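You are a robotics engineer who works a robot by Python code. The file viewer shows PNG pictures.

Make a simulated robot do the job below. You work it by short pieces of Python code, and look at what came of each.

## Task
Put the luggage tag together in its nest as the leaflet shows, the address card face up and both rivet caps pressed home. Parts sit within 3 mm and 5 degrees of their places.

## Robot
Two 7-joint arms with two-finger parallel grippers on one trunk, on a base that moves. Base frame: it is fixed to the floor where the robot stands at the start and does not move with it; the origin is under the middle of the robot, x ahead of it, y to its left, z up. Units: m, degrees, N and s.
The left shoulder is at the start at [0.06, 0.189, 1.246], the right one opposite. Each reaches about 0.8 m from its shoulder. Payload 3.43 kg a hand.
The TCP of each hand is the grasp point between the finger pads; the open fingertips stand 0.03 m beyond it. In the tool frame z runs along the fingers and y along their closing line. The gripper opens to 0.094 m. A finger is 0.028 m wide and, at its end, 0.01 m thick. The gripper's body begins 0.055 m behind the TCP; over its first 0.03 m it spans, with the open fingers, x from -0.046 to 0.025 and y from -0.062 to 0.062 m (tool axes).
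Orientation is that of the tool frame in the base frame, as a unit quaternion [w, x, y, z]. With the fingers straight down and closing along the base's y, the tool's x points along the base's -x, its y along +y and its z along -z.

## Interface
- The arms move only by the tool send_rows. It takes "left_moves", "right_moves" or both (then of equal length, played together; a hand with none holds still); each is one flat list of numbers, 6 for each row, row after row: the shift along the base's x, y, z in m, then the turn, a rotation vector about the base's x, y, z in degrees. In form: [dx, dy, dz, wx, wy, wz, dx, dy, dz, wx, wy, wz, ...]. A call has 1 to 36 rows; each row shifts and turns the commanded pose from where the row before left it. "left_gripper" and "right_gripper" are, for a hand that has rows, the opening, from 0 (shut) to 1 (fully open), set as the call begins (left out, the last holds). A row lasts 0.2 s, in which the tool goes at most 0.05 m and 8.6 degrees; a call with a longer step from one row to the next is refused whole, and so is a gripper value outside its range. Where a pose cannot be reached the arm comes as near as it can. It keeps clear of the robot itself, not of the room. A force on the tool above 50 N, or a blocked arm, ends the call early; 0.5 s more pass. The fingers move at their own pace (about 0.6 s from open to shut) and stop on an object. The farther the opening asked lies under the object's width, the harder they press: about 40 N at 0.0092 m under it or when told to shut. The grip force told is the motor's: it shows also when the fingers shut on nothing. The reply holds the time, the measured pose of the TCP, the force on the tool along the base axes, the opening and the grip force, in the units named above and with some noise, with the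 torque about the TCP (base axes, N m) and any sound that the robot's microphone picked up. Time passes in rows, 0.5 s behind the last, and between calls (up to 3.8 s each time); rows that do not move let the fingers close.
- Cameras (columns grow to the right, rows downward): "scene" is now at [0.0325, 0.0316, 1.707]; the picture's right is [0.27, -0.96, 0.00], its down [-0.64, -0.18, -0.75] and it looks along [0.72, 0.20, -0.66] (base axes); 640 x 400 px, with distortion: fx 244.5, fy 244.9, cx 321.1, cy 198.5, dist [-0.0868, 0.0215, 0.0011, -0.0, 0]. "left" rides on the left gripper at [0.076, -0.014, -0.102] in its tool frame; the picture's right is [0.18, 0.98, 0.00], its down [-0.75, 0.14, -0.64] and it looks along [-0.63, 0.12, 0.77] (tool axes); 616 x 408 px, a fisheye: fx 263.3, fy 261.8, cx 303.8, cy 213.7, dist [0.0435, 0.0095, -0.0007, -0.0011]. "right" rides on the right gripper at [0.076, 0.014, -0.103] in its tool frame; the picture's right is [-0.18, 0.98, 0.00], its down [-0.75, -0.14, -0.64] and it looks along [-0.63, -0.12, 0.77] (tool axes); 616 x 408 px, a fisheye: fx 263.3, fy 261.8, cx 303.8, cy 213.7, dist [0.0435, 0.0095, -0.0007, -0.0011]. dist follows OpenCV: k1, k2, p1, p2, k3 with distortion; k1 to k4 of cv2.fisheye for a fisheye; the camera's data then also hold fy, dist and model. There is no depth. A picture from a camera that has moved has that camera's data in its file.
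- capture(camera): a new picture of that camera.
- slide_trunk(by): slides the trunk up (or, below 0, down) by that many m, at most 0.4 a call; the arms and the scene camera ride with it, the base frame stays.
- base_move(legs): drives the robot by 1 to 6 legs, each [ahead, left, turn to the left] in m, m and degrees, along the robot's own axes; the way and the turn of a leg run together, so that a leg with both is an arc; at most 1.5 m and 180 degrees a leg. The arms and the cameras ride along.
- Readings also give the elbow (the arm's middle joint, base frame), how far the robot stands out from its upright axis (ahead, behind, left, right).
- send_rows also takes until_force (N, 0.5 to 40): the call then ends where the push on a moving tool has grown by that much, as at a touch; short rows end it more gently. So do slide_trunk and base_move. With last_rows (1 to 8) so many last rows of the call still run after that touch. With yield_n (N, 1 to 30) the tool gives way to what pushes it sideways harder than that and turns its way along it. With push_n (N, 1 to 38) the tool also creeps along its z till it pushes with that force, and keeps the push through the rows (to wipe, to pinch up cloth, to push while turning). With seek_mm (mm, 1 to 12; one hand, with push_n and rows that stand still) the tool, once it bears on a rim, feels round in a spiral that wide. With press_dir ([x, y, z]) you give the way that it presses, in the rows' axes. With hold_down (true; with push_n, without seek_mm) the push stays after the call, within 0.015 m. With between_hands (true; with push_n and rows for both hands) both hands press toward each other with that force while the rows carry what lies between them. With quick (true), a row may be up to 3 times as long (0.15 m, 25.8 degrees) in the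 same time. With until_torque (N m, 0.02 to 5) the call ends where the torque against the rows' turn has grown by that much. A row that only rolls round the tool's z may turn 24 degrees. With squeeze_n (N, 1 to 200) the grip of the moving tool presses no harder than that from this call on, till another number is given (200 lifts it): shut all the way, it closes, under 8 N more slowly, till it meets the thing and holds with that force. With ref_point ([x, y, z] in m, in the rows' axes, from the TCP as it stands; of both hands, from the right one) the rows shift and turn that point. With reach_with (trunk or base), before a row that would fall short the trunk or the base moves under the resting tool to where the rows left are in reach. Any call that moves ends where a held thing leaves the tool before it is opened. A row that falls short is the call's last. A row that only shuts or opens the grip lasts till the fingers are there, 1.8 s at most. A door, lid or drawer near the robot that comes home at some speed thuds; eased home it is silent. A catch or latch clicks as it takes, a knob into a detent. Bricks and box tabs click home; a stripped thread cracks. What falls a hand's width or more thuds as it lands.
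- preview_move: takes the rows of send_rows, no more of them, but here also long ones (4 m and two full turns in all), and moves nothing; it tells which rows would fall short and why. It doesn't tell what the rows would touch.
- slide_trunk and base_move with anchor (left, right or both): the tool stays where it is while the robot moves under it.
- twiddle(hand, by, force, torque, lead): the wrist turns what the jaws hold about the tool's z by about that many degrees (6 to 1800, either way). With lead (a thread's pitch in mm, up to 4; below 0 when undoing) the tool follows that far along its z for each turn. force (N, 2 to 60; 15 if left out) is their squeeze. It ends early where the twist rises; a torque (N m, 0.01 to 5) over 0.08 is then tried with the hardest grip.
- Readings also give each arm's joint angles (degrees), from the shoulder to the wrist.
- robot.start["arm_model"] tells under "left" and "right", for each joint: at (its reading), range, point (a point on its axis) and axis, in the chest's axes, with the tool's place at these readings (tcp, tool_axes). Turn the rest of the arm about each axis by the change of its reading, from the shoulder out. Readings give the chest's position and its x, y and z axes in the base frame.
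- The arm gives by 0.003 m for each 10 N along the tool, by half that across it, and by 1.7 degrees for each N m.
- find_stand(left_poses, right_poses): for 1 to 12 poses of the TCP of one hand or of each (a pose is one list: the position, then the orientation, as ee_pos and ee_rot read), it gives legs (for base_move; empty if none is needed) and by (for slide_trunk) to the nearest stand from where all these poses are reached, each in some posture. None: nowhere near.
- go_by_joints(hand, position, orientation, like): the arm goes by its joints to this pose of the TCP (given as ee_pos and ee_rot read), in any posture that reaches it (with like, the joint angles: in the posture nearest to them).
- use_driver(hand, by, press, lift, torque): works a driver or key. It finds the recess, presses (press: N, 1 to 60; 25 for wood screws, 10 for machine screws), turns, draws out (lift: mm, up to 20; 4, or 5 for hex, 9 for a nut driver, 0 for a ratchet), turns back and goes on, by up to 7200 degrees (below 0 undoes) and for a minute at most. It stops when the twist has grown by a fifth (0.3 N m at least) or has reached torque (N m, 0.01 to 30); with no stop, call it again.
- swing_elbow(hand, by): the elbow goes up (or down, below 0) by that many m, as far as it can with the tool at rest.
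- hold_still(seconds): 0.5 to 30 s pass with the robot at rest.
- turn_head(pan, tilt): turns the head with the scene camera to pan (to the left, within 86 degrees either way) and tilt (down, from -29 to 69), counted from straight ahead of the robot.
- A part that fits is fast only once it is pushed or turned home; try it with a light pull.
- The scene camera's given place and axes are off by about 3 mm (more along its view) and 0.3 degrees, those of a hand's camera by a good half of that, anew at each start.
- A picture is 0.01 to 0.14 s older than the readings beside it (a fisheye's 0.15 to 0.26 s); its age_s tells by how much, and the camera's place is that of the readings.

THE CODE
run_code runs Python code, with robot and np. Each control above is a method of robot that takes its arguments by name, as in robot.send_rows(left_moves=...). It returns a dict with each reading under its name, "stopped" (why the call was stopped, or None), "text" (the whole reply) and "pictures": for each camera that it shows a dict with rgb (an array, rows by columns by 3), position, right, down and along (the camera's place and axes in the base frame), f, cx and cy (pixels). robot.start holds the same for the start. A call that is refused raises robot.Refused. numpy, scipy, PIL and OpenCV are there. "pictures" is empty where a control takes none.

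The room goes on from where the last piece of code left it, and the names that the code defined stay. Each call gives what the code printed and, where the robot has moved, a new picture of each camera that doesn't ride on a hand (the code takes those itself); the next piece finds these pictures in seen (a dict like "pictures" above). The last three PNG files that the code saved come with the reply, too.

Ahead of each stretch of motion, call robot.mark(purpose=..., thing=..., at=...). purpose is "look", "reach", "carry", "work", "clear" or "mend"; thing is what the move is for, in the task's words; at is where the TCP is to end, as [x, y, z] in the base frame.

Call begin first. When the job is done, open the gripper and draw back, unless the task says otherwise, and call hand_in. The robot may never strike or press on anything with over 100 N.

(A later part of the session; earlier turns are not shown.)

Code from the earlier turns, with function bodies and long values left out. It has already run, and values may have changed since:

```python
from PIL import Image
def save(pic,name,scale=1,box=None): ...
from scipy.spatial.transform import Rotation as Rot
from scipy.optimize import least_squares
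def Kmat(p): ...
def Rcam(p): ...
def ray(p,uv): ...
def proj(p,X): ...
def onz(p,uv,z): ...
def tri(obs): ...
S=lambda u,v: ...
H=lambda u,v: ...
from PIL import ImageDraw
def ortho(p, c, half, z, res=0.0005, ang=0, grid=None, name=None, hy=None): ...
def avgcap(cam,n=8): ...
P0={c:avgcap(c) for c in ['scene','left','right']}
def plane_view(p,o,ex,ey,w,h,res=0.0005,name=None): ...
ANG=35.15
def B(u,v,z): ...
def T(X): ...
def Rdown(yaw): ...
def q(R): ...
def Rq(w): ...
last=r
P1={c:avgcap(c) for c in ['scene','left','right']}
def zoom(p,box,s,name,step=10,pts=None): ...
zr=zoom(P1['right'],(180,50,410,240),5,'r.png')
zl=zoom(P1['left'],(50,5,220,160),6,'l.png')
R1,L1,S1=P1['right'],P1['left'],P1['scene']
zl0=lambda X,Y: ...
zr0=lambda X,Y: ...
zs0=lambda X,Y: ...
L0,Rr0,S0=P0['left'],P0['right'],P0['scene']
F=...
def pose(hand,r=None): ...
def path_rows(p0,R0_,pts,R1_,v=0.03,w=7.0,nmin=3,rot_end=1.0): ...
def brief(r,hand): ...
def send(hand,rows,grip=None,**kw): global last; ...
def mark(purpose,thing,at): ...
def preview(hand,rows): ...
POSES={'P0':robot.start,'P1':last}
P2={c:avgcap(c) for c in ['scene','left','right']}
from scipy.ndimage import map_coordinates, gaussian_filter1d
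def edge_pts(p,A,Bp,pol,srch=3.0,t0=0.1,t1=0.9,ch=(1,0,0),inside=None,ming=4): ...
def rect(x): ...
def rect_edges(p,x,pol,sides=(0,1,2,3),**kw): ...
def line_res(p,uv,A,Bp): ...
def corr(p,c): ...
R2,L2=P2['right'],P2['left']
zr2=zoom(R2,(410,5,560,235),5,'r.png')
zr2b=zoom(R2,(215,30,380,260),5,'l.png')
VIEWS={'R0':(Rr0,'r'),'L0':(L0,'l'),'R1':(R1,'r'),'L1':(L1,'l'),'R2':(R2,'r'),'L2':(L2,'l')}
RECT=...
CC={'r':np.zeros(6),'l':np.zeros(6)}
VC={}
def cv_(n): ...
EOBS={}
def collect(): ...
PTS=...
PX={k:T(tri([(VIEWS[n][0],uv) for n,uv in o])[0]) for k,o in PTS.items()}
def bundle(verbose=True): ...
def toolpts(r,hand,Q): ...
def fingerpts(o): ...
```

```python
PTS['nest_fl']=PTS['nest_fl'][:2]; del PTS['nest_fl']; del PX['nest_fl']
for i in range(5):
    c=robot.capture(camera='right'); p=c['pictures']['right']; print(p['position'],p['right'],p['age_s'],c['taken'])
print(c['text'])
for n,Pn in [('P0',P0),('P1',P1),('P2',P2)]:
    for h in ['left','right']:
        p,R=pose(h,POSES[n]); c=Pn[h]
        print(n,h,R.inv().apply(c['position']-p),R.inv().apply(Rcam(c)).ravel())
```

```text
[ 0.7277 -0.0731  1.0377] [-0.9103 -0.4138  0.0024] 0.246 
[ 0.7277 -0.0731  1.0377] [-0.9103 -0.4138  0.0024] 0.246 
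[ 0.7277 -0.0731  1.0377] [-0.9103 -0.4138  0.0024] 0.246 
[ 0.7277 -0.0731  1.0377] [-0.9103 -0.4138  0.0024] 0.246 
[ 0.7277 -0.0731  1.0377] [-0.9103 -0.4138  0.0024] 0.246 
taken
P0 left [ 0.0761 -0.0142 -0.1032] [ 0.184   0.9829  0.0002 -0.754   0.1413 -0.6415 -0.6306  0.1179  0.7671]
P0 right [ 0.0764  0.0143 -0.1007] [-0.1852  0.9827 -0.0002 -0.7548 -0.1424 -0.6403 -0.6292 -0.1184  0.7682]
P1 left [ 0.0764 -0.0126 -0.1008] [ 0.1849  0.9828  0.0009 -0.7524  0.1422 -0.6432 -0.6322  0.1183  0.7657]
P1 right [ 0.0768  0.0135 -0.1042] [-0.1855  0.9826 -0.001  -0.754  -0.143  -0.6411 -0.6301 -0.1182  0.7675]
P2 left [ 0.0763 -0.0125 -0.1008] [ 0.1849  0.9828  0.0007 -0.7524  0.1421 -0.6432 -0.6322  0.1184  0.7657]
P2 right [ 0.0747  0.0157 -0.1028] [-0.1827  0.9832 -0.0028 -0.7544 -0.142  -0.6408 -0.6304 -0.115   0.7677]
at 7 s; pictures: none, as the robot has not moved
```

```python
bundle(True)
def orth(M): u,s,vt=np.linalg.svd(np.array(M,float)); return u@vt
MT={'r':orth([[-0.1845,0.9828,0],[-0.754,-0.1416,-0.6413],[-0.6303,-0.1183,0.7673]]),'l':orth([[0.1845,0.9828,0],[-0.754,0.1416,-0.6413],[-0.6303,0.1183,0.7673]])}
CT={'r':np.array([0.076,0.014,-0.103]),'l':np.array([0.076,-0.014,-0.102])}
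def toolcam(p,c,pos=None):
    """the picture with the (corrected) camera in the tool frame"""
    o=dict(p); o['right'],o['down'],o['along']=MT[c]; o['position']=np.zeros(3)
    o=corr(o,np.r_[CC[c][:3],0,0,0]); o['position']=CT[c] if pos is None else np.array(pos); return o
for c in 'rl': print(c,'nominal+corr',CT[c]+CC[c][3:]*1e-3@MT[c])
def tipfit(p,c,o,pol=-1):
    tc=toolcam(p,c); E=[]
    for s in (-1,1):
        A,Bp=np.array([0.014,s*o/2,0.03]),np.array([-0.014,s*o/2,0.03])
        E.append((edge_pts(tc,A,Bp,pol,srch=5,t0=.15,t1=.85,ch=(.6,.4,0),inside=np.array([0,s*(o/2+.01),0.03]),ming=2),A,Bp))
    s=least_squares(lambda x:np.concatenate([line_res(toolcam(p,c,[CT[c][0],x[0],x[1]]),*e) for e in E]),CT[c][1:],loss='soft_l1',f_scale=.2,x_scale=1e-3)
    print(c,s.x,[len(e[0]) for e in E],np.abs(s.fun).mean()); print(s.fun.round(1)); return s.x
tipfit(R1,'r',0.094);tipfit(Rr0,'r',0.094);tipfit(L1,'l',0.094);tipfit(L0,'l',0.094)
zoom(Rr0,(190,120,420,220),6,'r.png',pts=proj(toolcam(Rr0,'r'),fingerpts(0.094)))
zoom(L1,(190,120,420,220),6,'l.png',pts=proj(toolcam(L1,'l'),fingerpts(0.094)))
```

```text
cost 27.701858503509964
r [-0.1694 -0.055  -0.0304 -1.6909 -0.2795  3.1696] [0.1111 0.1142 0.1114 0.6477 1.1144 1.3367]
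l [ 0.0216 -0.1508 -0.0659 -0.3515  0.8042 -1.9162] [0.1179 0.1226 0.1147 1.0131 1.1461 1.5004]
R0 [-0.04  0.    0.01  0.05  0.94  0.03]
L0 [ 0.    0.07 -0.06  0.83 -0.41  0.44]
R1 [ 0.01  0.02 -0.03 -0.03 -0.06 -0.06]
L1 [-0.03 -0.01 -0.   -0.04  0.16  0.06]
R2 [-0.01 -0.03  0.02 -0.01 -0.01  0.1 ]
L2 [ 0.03 -0.02  0.01 -0.02 -0.11 -0.11]
card [ 0.5706 -0.404   0.8651  0.3235  0.0406  0.0627] [0.0005 0.0005 0.0017 0.2431]
rec [ 0.43   -0.3767  0.8696  0.3753  0.0411  0.0632] [0.0005 0.0005 0.0016 0.2512]
scr_nl [ 0.3893 -0.3017  0.8646]
scr_fl [ 0.4692 -0.3013  0.8652]
scr_nr [ 0.3908 -0.4669  0.8655]
hole_r [ 0.57   -0.3298  0.8664]
hole_l [ 0.5696 -0.2518  0.8661]
tray_scr [ 0.5374 -0.4593  0.8563]
tray_fr [ 0.6105 -0.4653  0.8573]
nest_nl [ 0.3795 -0.2922  0.8642]
capfar [0.4962 0.1564 0.8532]
capnear [0.4218 0.1543 0.8521]
nest_nr [ 0.3815 -0.4764  0.8654]
tray_nr [ 0.5308 -0.4658  0.8557]
leaf_br [ 0.6344 -0.3953  0.8544]
r nominal+corr [ 0.0745  0.012  -0.1004]
l nominal+corr [ 0.0765 -0.0145 -0.104 ]
r [ 0.0122 -0.0989] [28, 7] 0.09718916051776712
[ 0.2  0.1  0.   0.   0.   0.   0.   0.3  0.3  0.2 -0.1 -0.2 -0.1 -0.2 -0.1  0.  -0.2  0.   0.1  0.   0.1 -0.2 -0.1  0.  -0.1 -0.1  0.  -0.2  0.1
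  0.1 -0.  -0.  -0.1  0.  -0.2]
r [ 0.0122 -0.0989] [28, 16] 0.15000288374362009
[ 0.2  0.2 -0.  -0.3 -0.3 -0.2  0.2  0.5  0.3  0.3  0.1 -0.1 -0.1 -0.2 -0.1 -0.1 -0.2 -0.2 -0.1 -0.   0.1 -0.  -0.   0.1 -0.1 -0.   0.5  0.5 -0.
  0.1  0.2  0.2  0.1  0.   0.   0.1  0.1 -0.  -0.  -0.1 -0.2 -0.2 -0.2 -0.1]
l [-0.0132 -0.1007] [24, 28] 0.3778861247699297
[ 2.4  2.6 -0.5 -0.5 -0.7  1.8 -0.9 -0.7 -0.2 -0.2 -0.1 -0.2 -0.2  0.2  0.2  0.   0.8  0.7  0.1  0.1 -0.   0.1  0.1  0.1  0.  -0.1  0.1  0.  -0.2
  0.  -0.2  0.2  3.7 -0.3  0.   0.   0.2  0.1 -0.2  0.  -0.1 -0.2 -0.1 -0.1 -0.1 -0.  -0.   0.1 -0.  -0.   0.1  0.1]
l [-0.0132 -0.1008] [29, 28] 0.1425541900927099
[-0.5 -0.5 -0.4 -0.3 -0.2 -0.2 -0.3 -0.2 -0.2 -0.2 -0.   0.1  0.1  0.2  0.1 -0.   0.   0.1  0.1  0.1  0.2  0.2  0.2  0.1  0.1  0.1  0.1  0.2  0.1
  0.1  0.   0.1  0.  -0.2  0.  -0.1  0.1  0.  -0.1  0.1  0.   0.2  0.1 -0.2  0.  -0.3 -0.4 -0.1 -0.1  0.1  0.1 -0.1  0.   0.  -0.1  0.   0. ]
at 7 s; pictures: r.png, l.png
```

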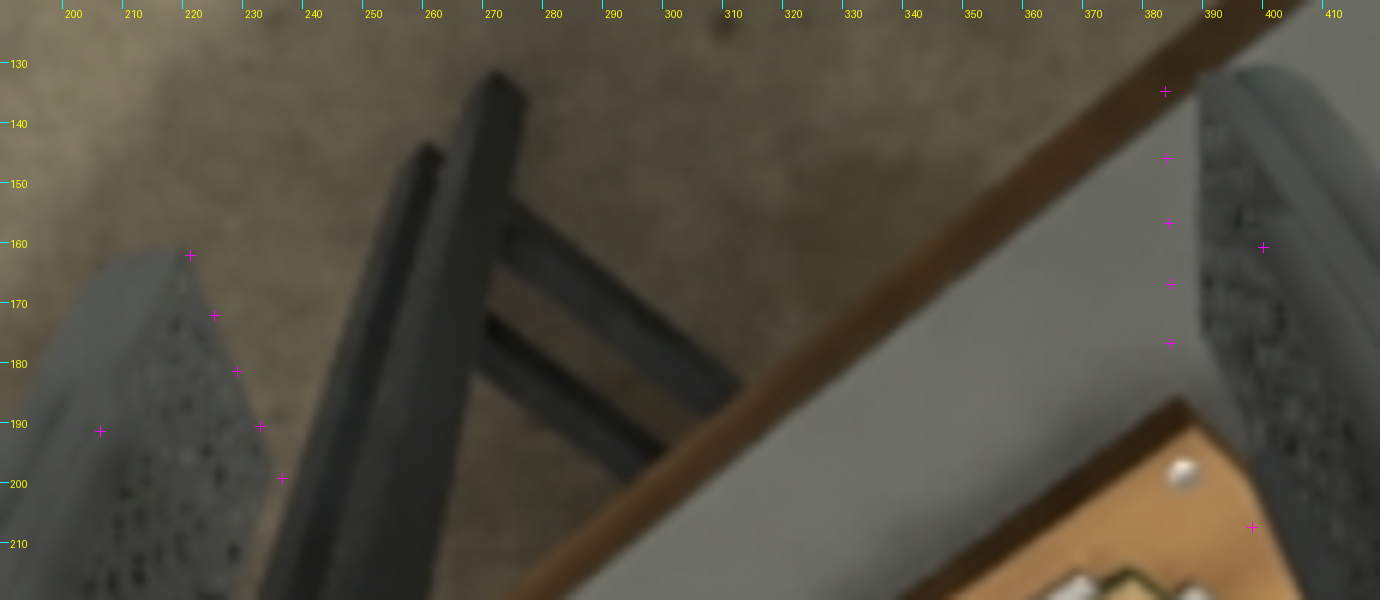

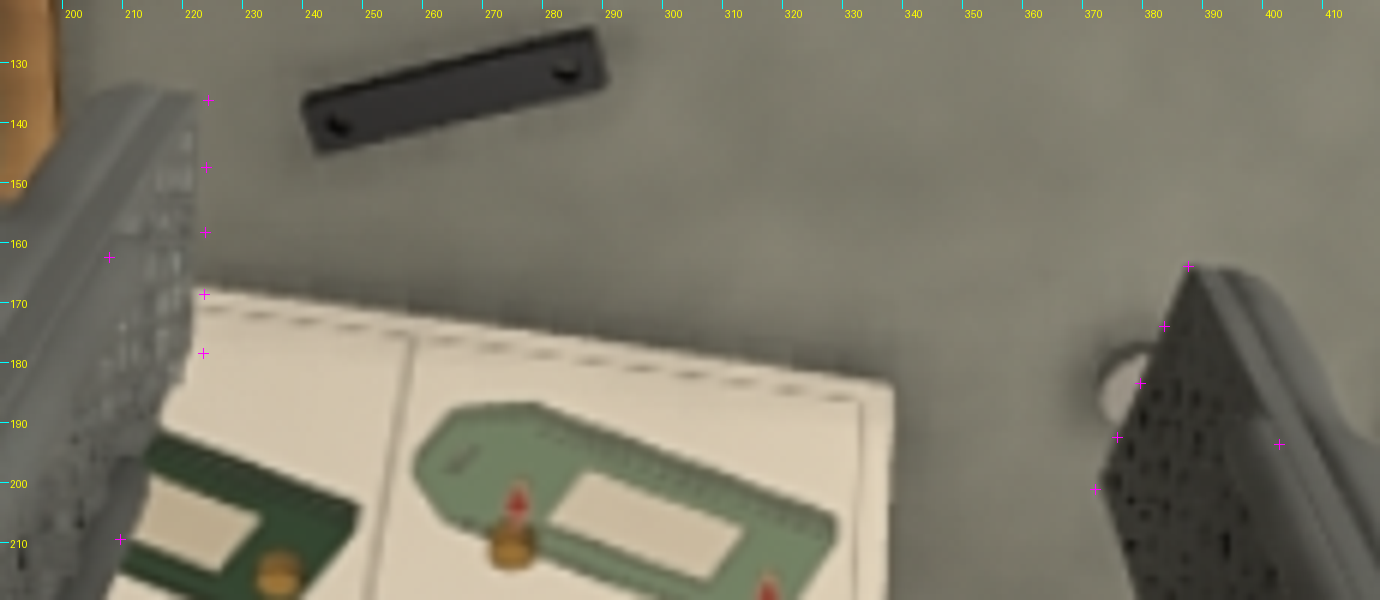

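```python
def tipfit3(p,c,o,corners):
    tc=toolcam(p,c); E=[]
    for s in (-1,1):
        A,Bp=np.array([0.014,s*o/2,0.03]),np.array([-0.014,s*o/2,0.03])
        E.append((edge_pts(tc,A,Bp,-1,srch=3,t0=.15,t1=.85,ch=(.6,.4,0),inside=np.array([0,s*(o/2+.01),0.03]),ming=2),A,Bp))
    def f(x):
        t=toolcam(p,c,x[:3]); w=x[3]
        Q=[[w,-o/2,.03],[-w,-o/2,.03],[w,o/2,.03],[-w,o/2,.03]]
        return np.concatenate([line_res(t,*e) for e in E]+[(proj(t,Q)-corners).ravel()*.3])
    s=least_squares(f,np.r_[CT[c],.014],loss='soft_l1',f_scale=.2,x_scale=1e-3)
    print(c,s.x,s.fun[-8:]/.3); return s.x[:3]
CT['r']=np.array([0.0745,0.012,-0.1004])
z6=lambda X,Y:((X+.5)/6-.5+190,(Y+.5)/6-.5+120)
CT['r']=tipfit3(R1,'r',0.094,np.array([z6(182,247),z6(277,465),z6(1198,75),z6(1202,338)]))
CT['l']=tipfit3(L0,'l',0.094,np.array([z6(198,92),z6(192,350),z6(1188,265),z6(1098,482)]))
def toolpose(p,c):
    pc=corr(p,CC[c]); tc=toolcam(p,c)
    R=Rot.from_matrix(Rcam(pc).T@Rcam(tc)); return pc['position']-R.apply(CT[c]),R
def show(p,R,tag=''):
    z=R.apply([0,0,1]); y=R.apply([0,1,0])
    print(tag,'tcp',T(p),'tip',T(p+.03*z),'yaw %.2f'%(np.degrees(np.arctan2(-y[0],y[1]))-ANG),'tilt',np.degrees(T(z)[:2]).round(2))
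p,R=toolpose(R2,'r'); show(p,R)
cd=RECT['card']; goal=B(cd[0],cd[1],cd[2]+0.03-0.003)
rows=path_rows(p,R,[goal+[0,0,0.02],goal],Rdown(ANG+90+cd[3]),v=0.012)
print(rows)
```

```text
r [ 0.0724  0.0121 -0.0987  0.0137] [ 0.5269 -0.2884  0.2081  1.0232 -0.164   0.0918 -0.4151 -1.1115]
l [ 0.0747 -0.0132 -0.1008  0.0138] [-0.0984  0.4284  0.2029 -0.5868  0.0852 -0.4603 -0.2971  0.465 ]
 tcp [ 0.567  -0.4046  0.9365] tip [ 0.5669 -0.4045  0.9065] yaw 89.93 tilt [-0.11  0.15]
[[ 0.0007  0.0006 -0.0065 -0.0079 -0.026   0.0581]
 [ 0.0009  0.0008 -0.01   -0.0121 -0.04    0.0894]
 [ 0.0007  0.0007 -0.0112 -0.0135 -0.0447  0.0999]
 [ 0.0004  0.0003 -0.0101 -0.0121 -0.04    0.0894]
 [ 0.0001  0.0001 -0.0066 -0.0079 -0.026   0.0581]]
at 7 s; pictures: none, as the robot has not moved
```

```python
def tipview(p,c,name=None,z=0.03,res=0.0001,hw=0.065,hh=0.03,gain=1):
    I=plane_view(toolcam(p,c),np.array([-hh,-hw,z]),np.array([0,1.,0]),np.array([1.,0,0]),2*hw,2*hh,res)
    if gain!=1: I=Image.fromarray(np.clip((np.array(I).astype(float)-40)*gain,0,255).astype(np.uint8))
    d=ImageDraw.Draw(I,'RGBA')
    for k in range(-int(hw*100),int(hw*100)+1):
        X=(k*.01+hw)/res-.5; d.line([(X,0),(X,I.height)],fill=(0,255,255,60)); d.text((X+2,2),str(k*10),fill=(255,255,0,255))
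    for k in range(-int(hh*100),int(hh*100)+1):
        Y=(hh-k*.01)/res-.5; d.line([(0,Y),(I.width,Y)],fill=(0,255,255,60)); d.text((2,Y+2),str(k*10),fill=(255,255,0,255))
    if name: I.save(name)
    return I
tipview(R1,'r','r.png',gain=2.5); tipview(R2,'r','l.png',gain=2.5)
```

```text
at 7 s; pictures: r.png, l.png
```

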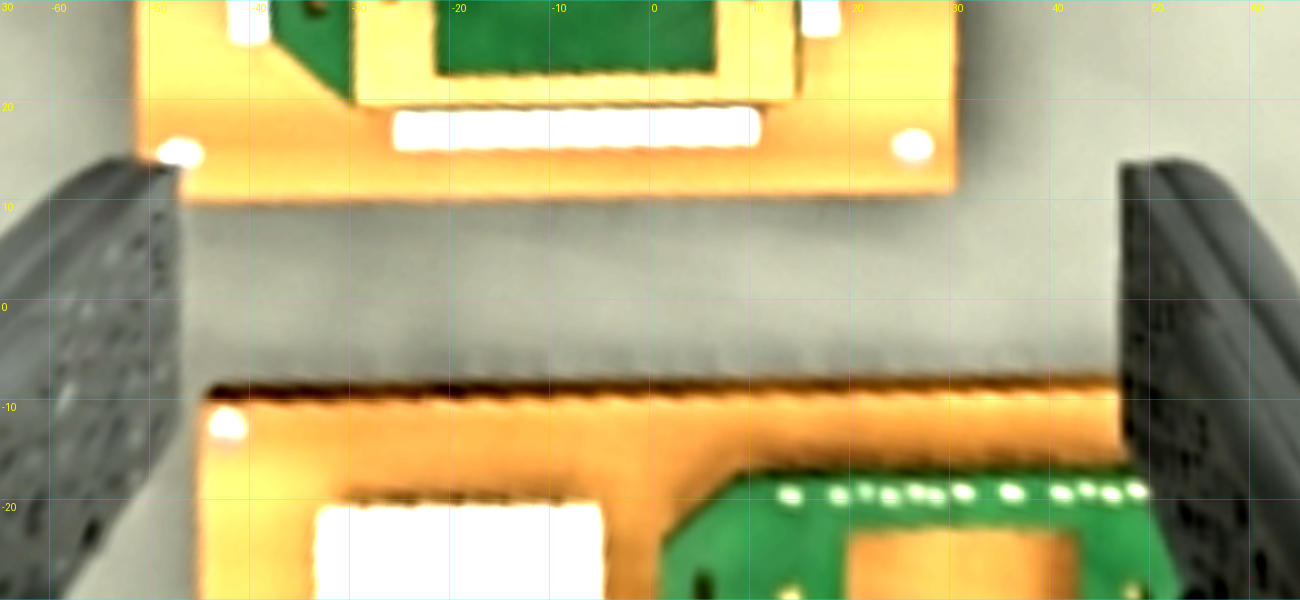

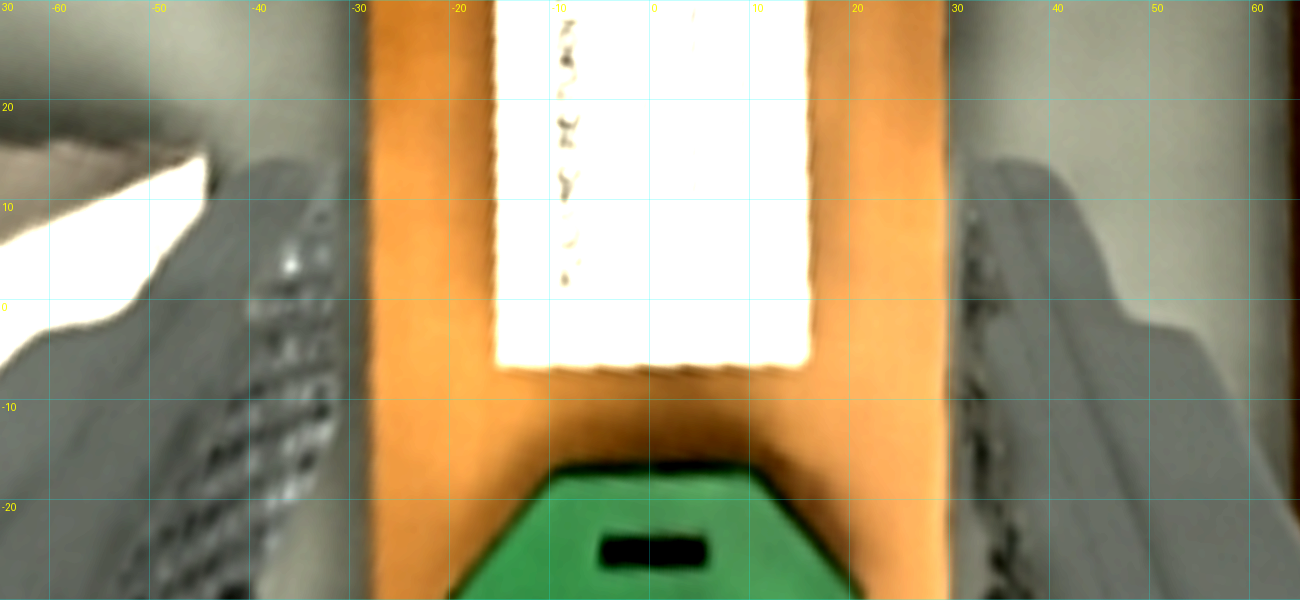

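```python
mark('reach','address card',goal)
r=send('right',rows)
def snap(hand): return robot.capture(camera=hand)['pictures'][hand]
R3=snap('right'); p,R=toolpose(R3,'r'); show(p,R)
VIEWS['R3']=(R3,'r')
zoom(R3,(200,60,420,250),5,'r.png',pts=proj(cv_('R3'),rect(RECT['card'])))
```

```text
right uvz [ 0.5726 -0.403   0.8918] yaw 90.44 tilt [-0.21  0.15] F [-0.2  0.  -0.9] M [-0.01, 0.02, 0.01] open 0.0621 grip 0.0 stopped None t 8.1
    ["right joints allow a turn about the tool's z of: [260.0, -80.0]"]
 tcp [ 0.5729 -0.4052  0.8926] tip [ 0.5728 -0.4051  0.8626] yaw 90.35 tilt [-0.2   0.21]
at 8 s; pictures: scene, r.png
```

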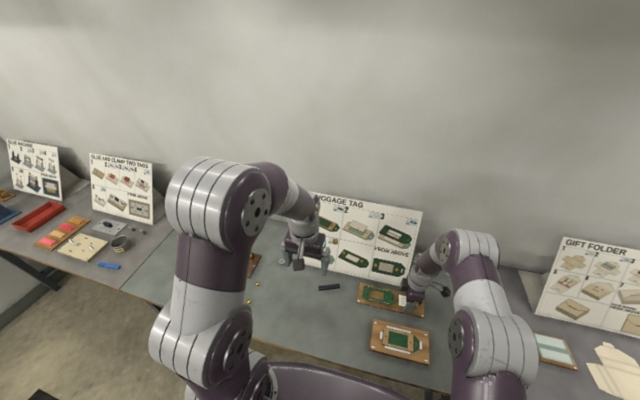

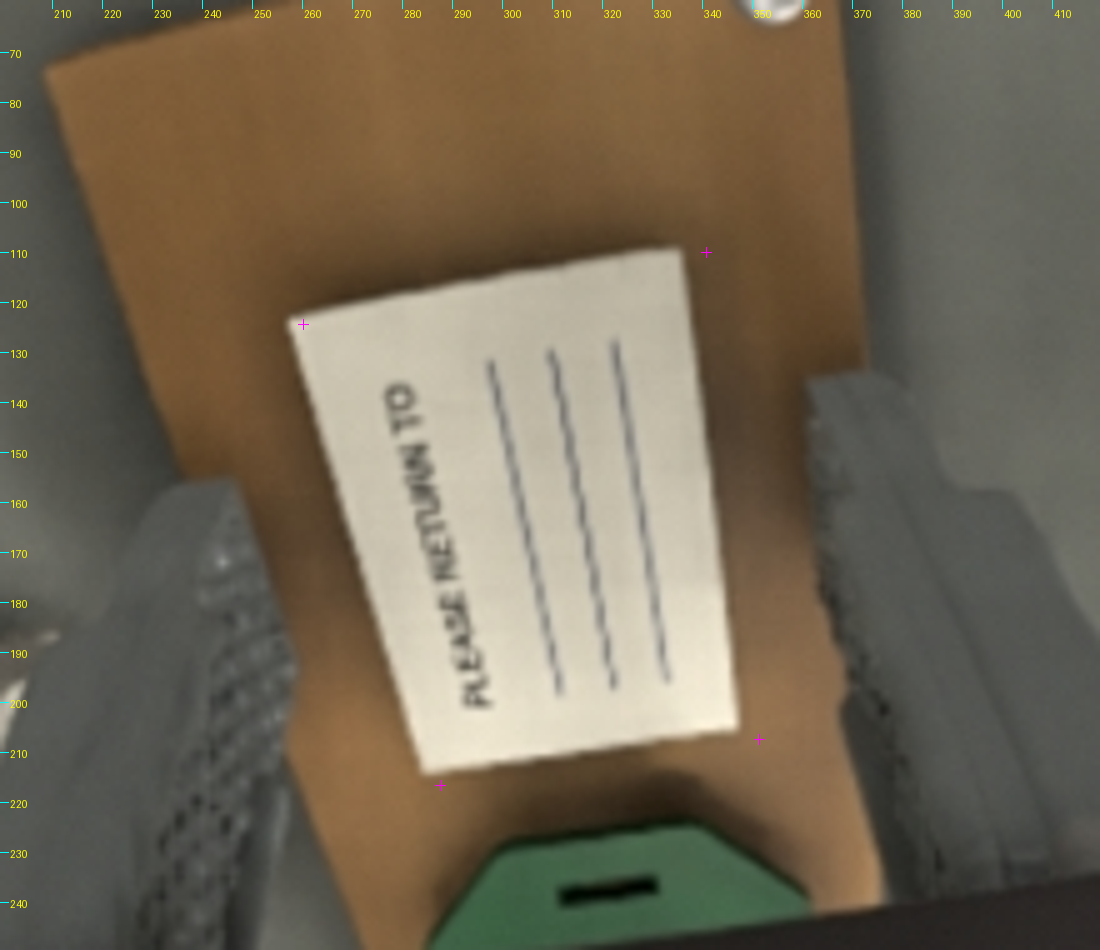

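```python
def rect_tool(x,Wd,Ln):
    # x: centre(3), rotvec deg (3); long side along tool x
    Rr=Rot.from_rotvec(x[3:6],degrees=True)
    return np.array(x[:3])+Rr.apply([[-Ln/2,Wd/2,0],[Ln/2,Wd/2,0],[Ln/2,-Wd/2,0],[-Ln/2,-Wd/2,0]])
def fit_rect_tool(p,c,x0,Wd,Ln,pol,ch,free_tilt=False,srch=(6,3,2),bias=0.0):
    tc=toolcam(p,c); x=np.array(x0,float)
    for sr in srch:
        C=rect_tool(x,Wd,Ln); E=[edge_pts(tc,C[i],C[(i+1)%4],pol,srch=sr,ch=ch,inside=C.mean(0)) for i in range(4)]
        def f(y):
            C=rect_tool(y,Wd,Ln)
            return np.concatenate([line_res(tc,E[i],C[i],C[(i+1)%4]) for i in range(4)]+[(y[3:5]-np.array(x0[3:5]))*(0.01 if free_tilt else 100)])
        s=least_squares(f,x,loss='soft_l1',f_scale=.15,x_scale=[1e-3]*3+[1]*3); x=s.x
    C=rect_tool(x,Wd,Ln)
    print('centre mm',(x[:3]*1e3).round(2),'rot',x[3:].round(2),['%d %.2f'%(len(E[i]),np.median(line_res(tc,E[i],C[i],C[(i+1)%4]))) for i in range(4)])
    return x
for Wd,Ln in [(0.040,0.062),(0.0402,0.0622),(0.0406,0.0627)]:
    a=fit_rect_tool(R2,'r',[0,-0.0035,0.0715,0,0,0],Wd,Ln,1,(.3,.5,.2))
    b=fit_rect_tool(R3,'r',[0,0,0.028,0,0,0],Wd,Ln,1,(.3,.5,.2)); print((a-b)[:3]*1e3)
a=fit_rect_tool(R2,'r',[0,-0.0035,0.0715,0,0,0],.0402,.0622,1,(.3,.5,.2),True)
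b=fit_rect_tool(R3,'r',[0,0,0.028,0,0,0],.0402,.0622,1,(.3,.5,.2),True)
R3b=snap('right'); show(*toolpose(R3b,'r'))
b=fit_rect_tool(R3b,'r',[0,0,0.028,0,0,0],.0402,.0622,1,(.3,.5,.2))
L3=snap('left'); zoom(L3,(50,90,150,180),10,'l.png')
```

```text
centre mm [ 0.4  -3.54 69.66] rot [ 0.    0.   -0.44] ['66 0.09', '50 -0.05', '64 0.01', '42 -0.10']
centre mm [-0.1  -0.   28.71] rot [0.   0.   0.04] ['77 0.01', '63 -0.01', '76 0.09', '50 -0.10']
[ 0.4963 -3.5408 40.9453]
centre mm [ 0.12 -3.61 70.32] rot [ 0.    0.   -0.44] ['66 -0.00', '50 -0.01', '64 -0.00', '42 -0.00']
centre mm [-0.39 -0.05 29.23] rot [0.   0.   0.03] ['77 0.01', '63 -0.00', '76 0.00', '50 0.01']
[ 0.5064 -3.5601 41.0942]
centre mm [-0.51 -3.75 71.83] rot [-0.   -0.   -0.43] ['66 -0.00', '50 0.00', '64 0.00', '42 0.01']
centre mm [-1.02 -0.16 30.37] rot [ 0.   -0.    0.03] ['77 -0.00', '63 0.00', '76 -0.00', '50 -0.00']
[ 0.5094 -3.5874 41.456 ]
centre mm [ 0.17 -3.6  70.17] rot [-0.1   0.2  -0.42] ['66 -0.00', '50 -0.00', '64 0.00', '42 -0.00']
centre mm [-0.38 -0.02 29.24] rot [0.57 0.06 0.09] ['77 0.00', '63 -0.00', '76 -0.00', '50 0.00']
 tcp [ 0.5729 -0.4052  0.8926] tip [ 0.5728 -0.4051  0.8626] yaw 90.35 tilt [-0.2   0.21]
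centre mm [-0.38 -0.05 29.22] rot [0.   0.   0.04] ['77 -0.00', '63 -0.00', '76 0.00', '50 -0.00']
at 8 s; pictures: l.png
```

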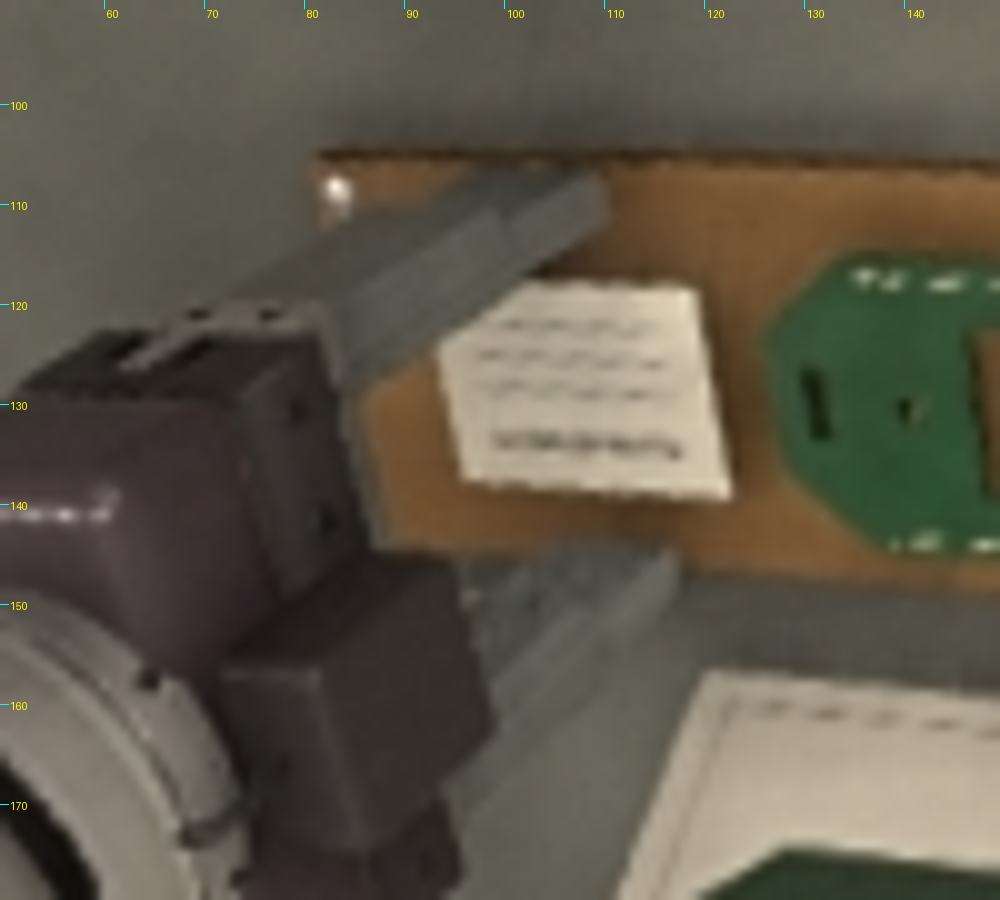

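```python
def still(hand,s=0.5):
    global last
    last=robot.hold_still(seconds=s); brief(last,hand); return last
still('right')
R3=snap('right'); show(*toolpose(R3,'r')); print(R3['age_s']); VIEWS['R3']=(R3,'r')
b=fit_rect_tool(R3,'r',[0,0,0.028,0,0,0],.0402,.0622,1,(.3,.5,.2))
```

```text
right uvz [ 0.5724 -0.403   0.892 ] yaw 90.44 tilt [-0.21  0.15] F [-0.2  0.5 -0.1] M [0.03, -0.02, 0.02] open 0.0621 grip 0.1 stopped None t 8.6
 tcp [ 0.5725 -0.4052  0.8927] tip [ 0.5724 -0.4051  0.8627] yaw 90.34 tilt [-0.18  0.2 ]
0.228
centre mm [-0.21  0.78 27.91] rot [0.   0.   0.04] ['78 0.00', '64 -0.00', '76 0.00', '51 0.00']
at 9 s; pictures: scene
```

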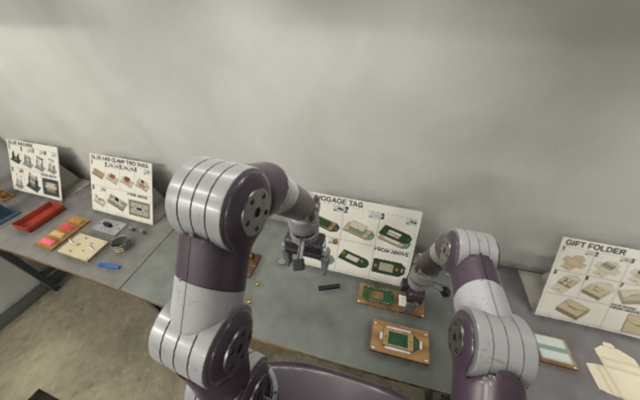

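```python
p,R=pose('right')
d=B(-0.0006,0,-0.0008)
mark('reach','address card',p+d)
r=send('right',[np.r_[d,0,0,0]]+[np.zeros(6)]*5,grip=0.0,squeeze_n=5)
R4=snap('right'); show(*toolpose(R4,'r'))
b=fit_rect_tool(R4,'r',[0,0,0.027,0,0,0],.0402,.0622,1,(.3,.5,.2),True)
zoom(R4,(200,60,420,250),5,'r.png')
```

```text
right uvz [ 0.5729 -0.4024  0.8914] yaw 90.34 tilt [-0.15 -0.21] F [ 1.2 -0.7  0.5] M [-0.03, 0.05, 0.01] open 0.0395 grip 5.9 stopped None t 11.6
    ["right joints allow a turn about the tool's z of: [260.0, -80.0]"]
 tcp [ 0.5712 -0.4059  0.8919] tip [ 0.5711 -0.4059  0.8619] yaw 90.37 tilt [-0.22 -0.1 ]
centre mm [-0.69 -0.29 27.65] rot [-0.56 -0.82 -0.06] ['73 0.02', '64 0.00', '76 0.00', '51 0.01']
at 12 s; pictures: scene, r.png
```

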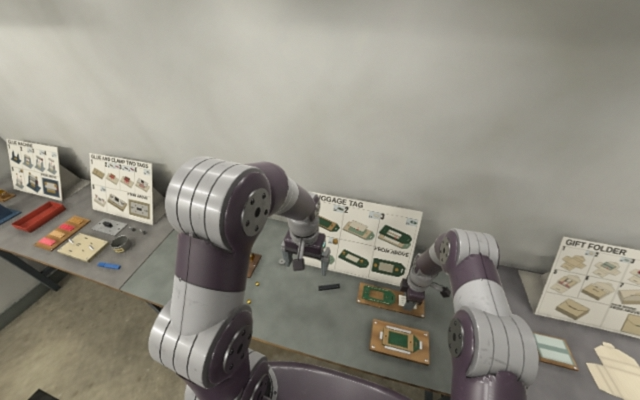

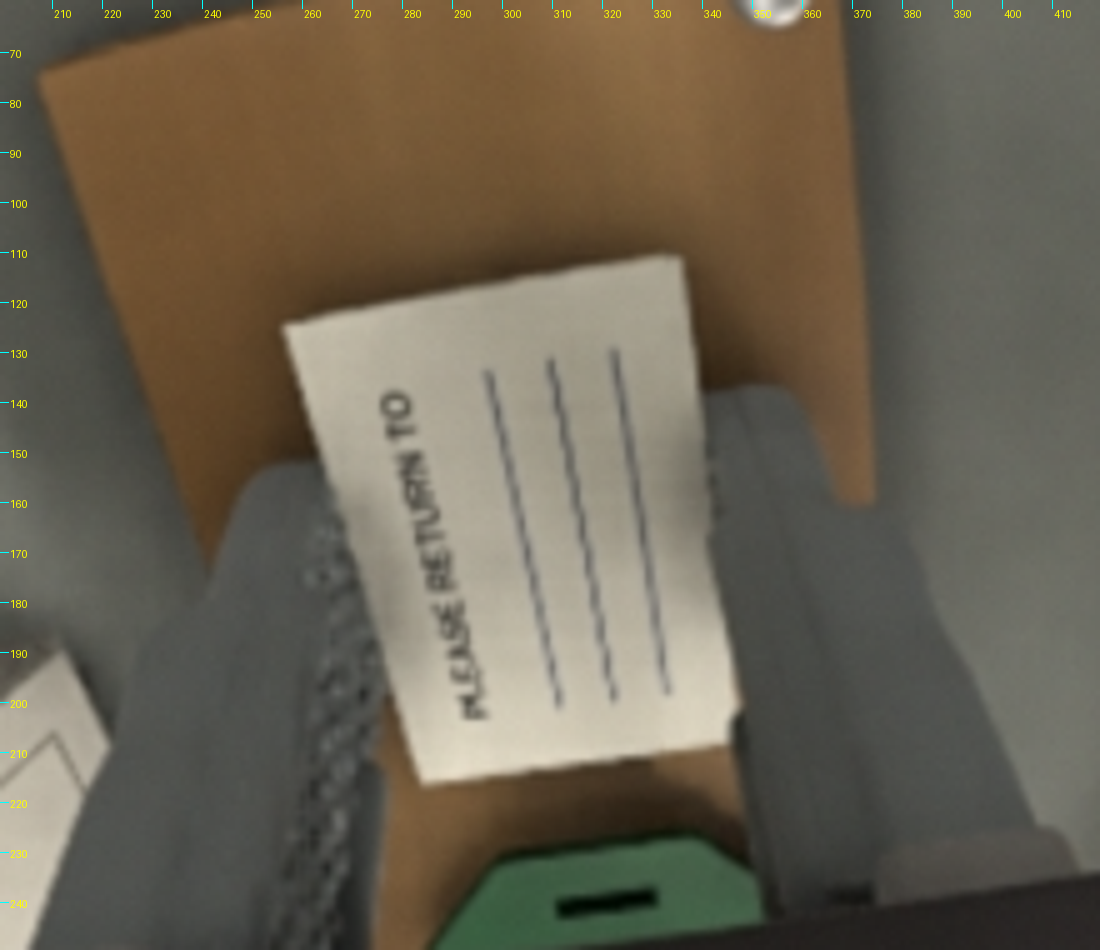

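```python
p,R=pose('right')
goal=p+B(-0.1410,0.0273,0.0045+0.02)
rows=path_rows(p,R,[p+[0,0,0.05],goal+[0,0,0.03],goal],R,v=0.022)
mark('carry','address card',goal)
r=send('right',np.r_[rows,np.zeros((2,6))])
R5=snap('right'); L5=snap('left'); show(*toolpose(R5,'r')); VIEWS['R5']=(R5,'r')
b=fit_rect_tool(R5,'r',[0,0,0.027,0,0,0],.0402,.0622,1,(.1,.4,.5),True,srch=(3,2))
zoom(R5,(170,30,450,260),4,'r.png')
zoom(L5,(30,5,170,100),8,'l.png')
```

```text
right uvz [ 0.4302 -0.3758  0.9156] yaw 90.34 tilt [-0.25 -0.26] F [ 0.1 -0.2  0.1] M [-0.02, 0.0, 0.01] open 0.0395 grip 6.0 stopped None t 14.1
    ["right joints allow a turn about the tool's z of: [360.0, -250.0]"]
 tcp [ 0.4313 -0.3779  0.9173] tip [ 0.4312 -0.3779  0.8873] yaw 90.36 tilt [-0.19  0.07]
centre mm [-0.59 -0.27 27.9 ] rot [ 0.23 -0.29  0.09] ['70 0.03', '64 -0.00', '76 -0.00', '51 0.01']
at 14 s; pictures: scene, r.png, l.png
```

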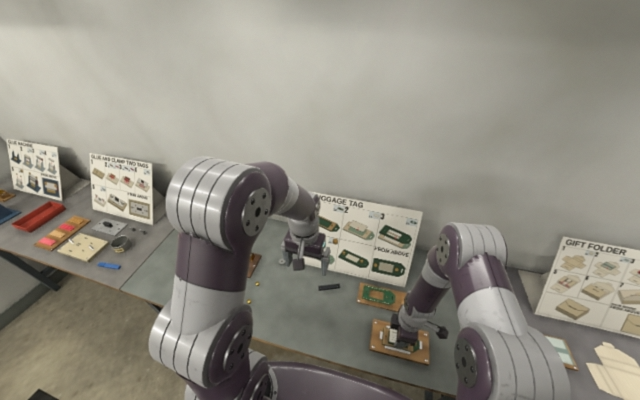

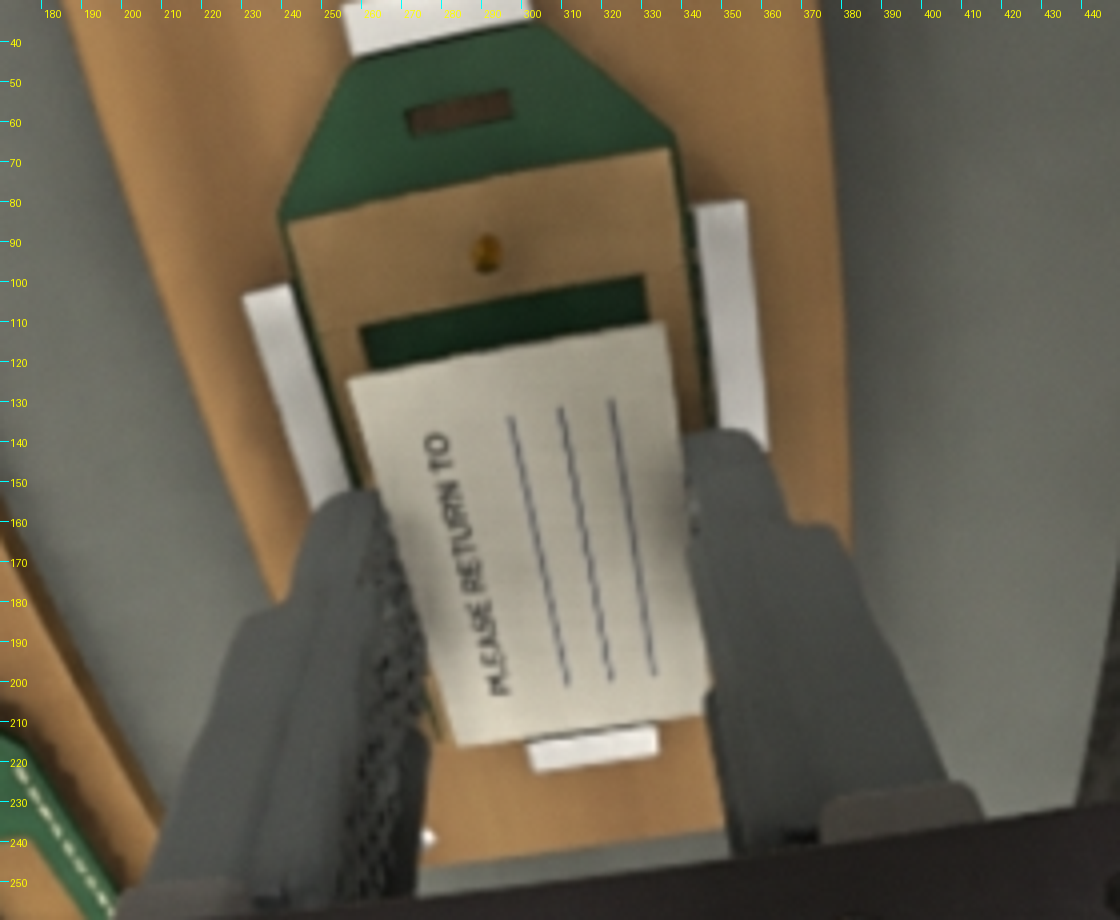

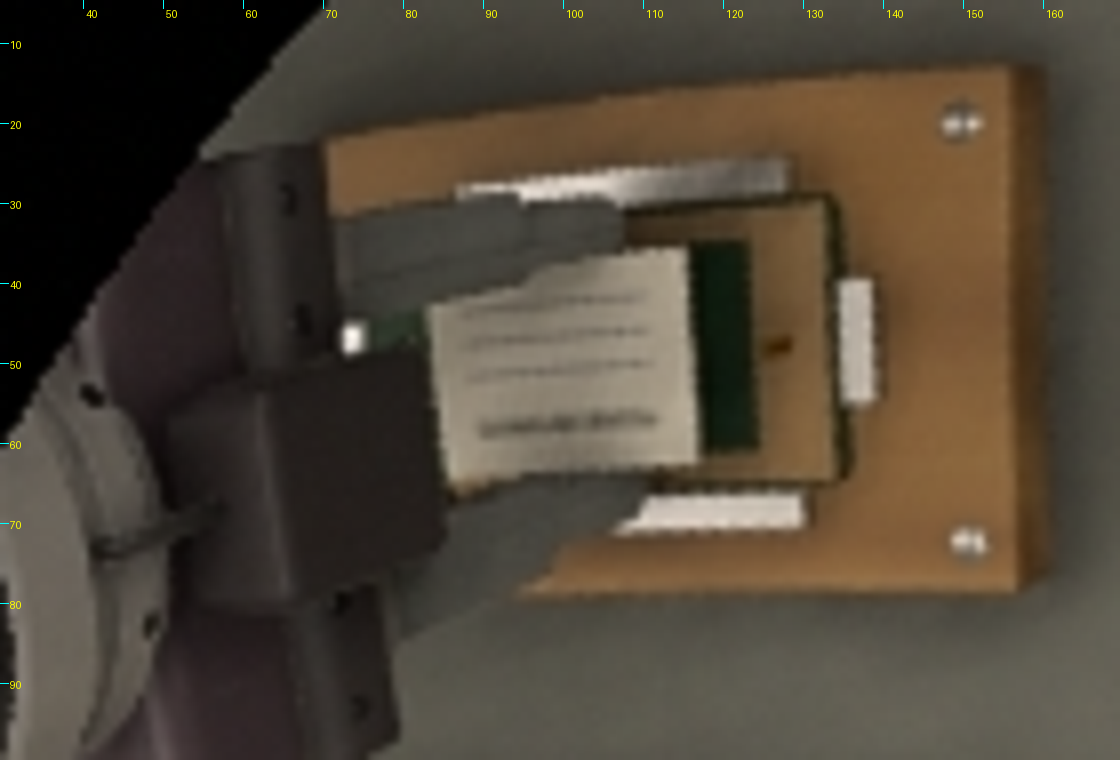

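```python
rc=RECT['rec']
def localcam(p,o,R):
    """camera expressed in a frame with origin o and rotation R"""
    c=dict(p); c['right'],c['down'],c['along']=R.inv().apply(Rcam(p)); c['position']=R.inv().apply(p['position']-o); return c
NO=B(*rc[:3]); NR=Rot.from_euler('z',ANG+rc[3],degrees=True)
def locview(c,z,name,res=0.00015,ha=0.055,hb=0.11,cb=0):
    I=plane_view(c,np.array([-ha,hb+cb,z]),np.array([0,-1.,0]),np.array([1.,0,0]),2*hb,2*ha,res)
    d=ImageDraw.Draw(I,'RGBA')
    for k in range(int((cb-hb)*100),int((hb+cb)*100)+1):
        X=(hb+cb-k*.01)/res-.5; d.line([(X,0),(X,I.height)],fill=(0,255,255,60)); d.text((X+2,2),str(k*10),fill=(255,255,0,255))
    for k in range(-int(ha*100),int(ha*100)+1):
        Y=(ha-k*.01)/res-.5; d.line([(0,Y),(I.width,Y)],fill=(0,255,255,60)); d.text((2,Y+2),str(k*10),fill=(255,255,0,255))
    I.save(name)
for n,fn in [('R1','r.png'),('R2','l.png'),('R5','s.png')]:
    locview(localcam(cv_(n),NO,NR),0,fn)
```

```text
at 14 s; pictures: r.png, l.png, s.png
```

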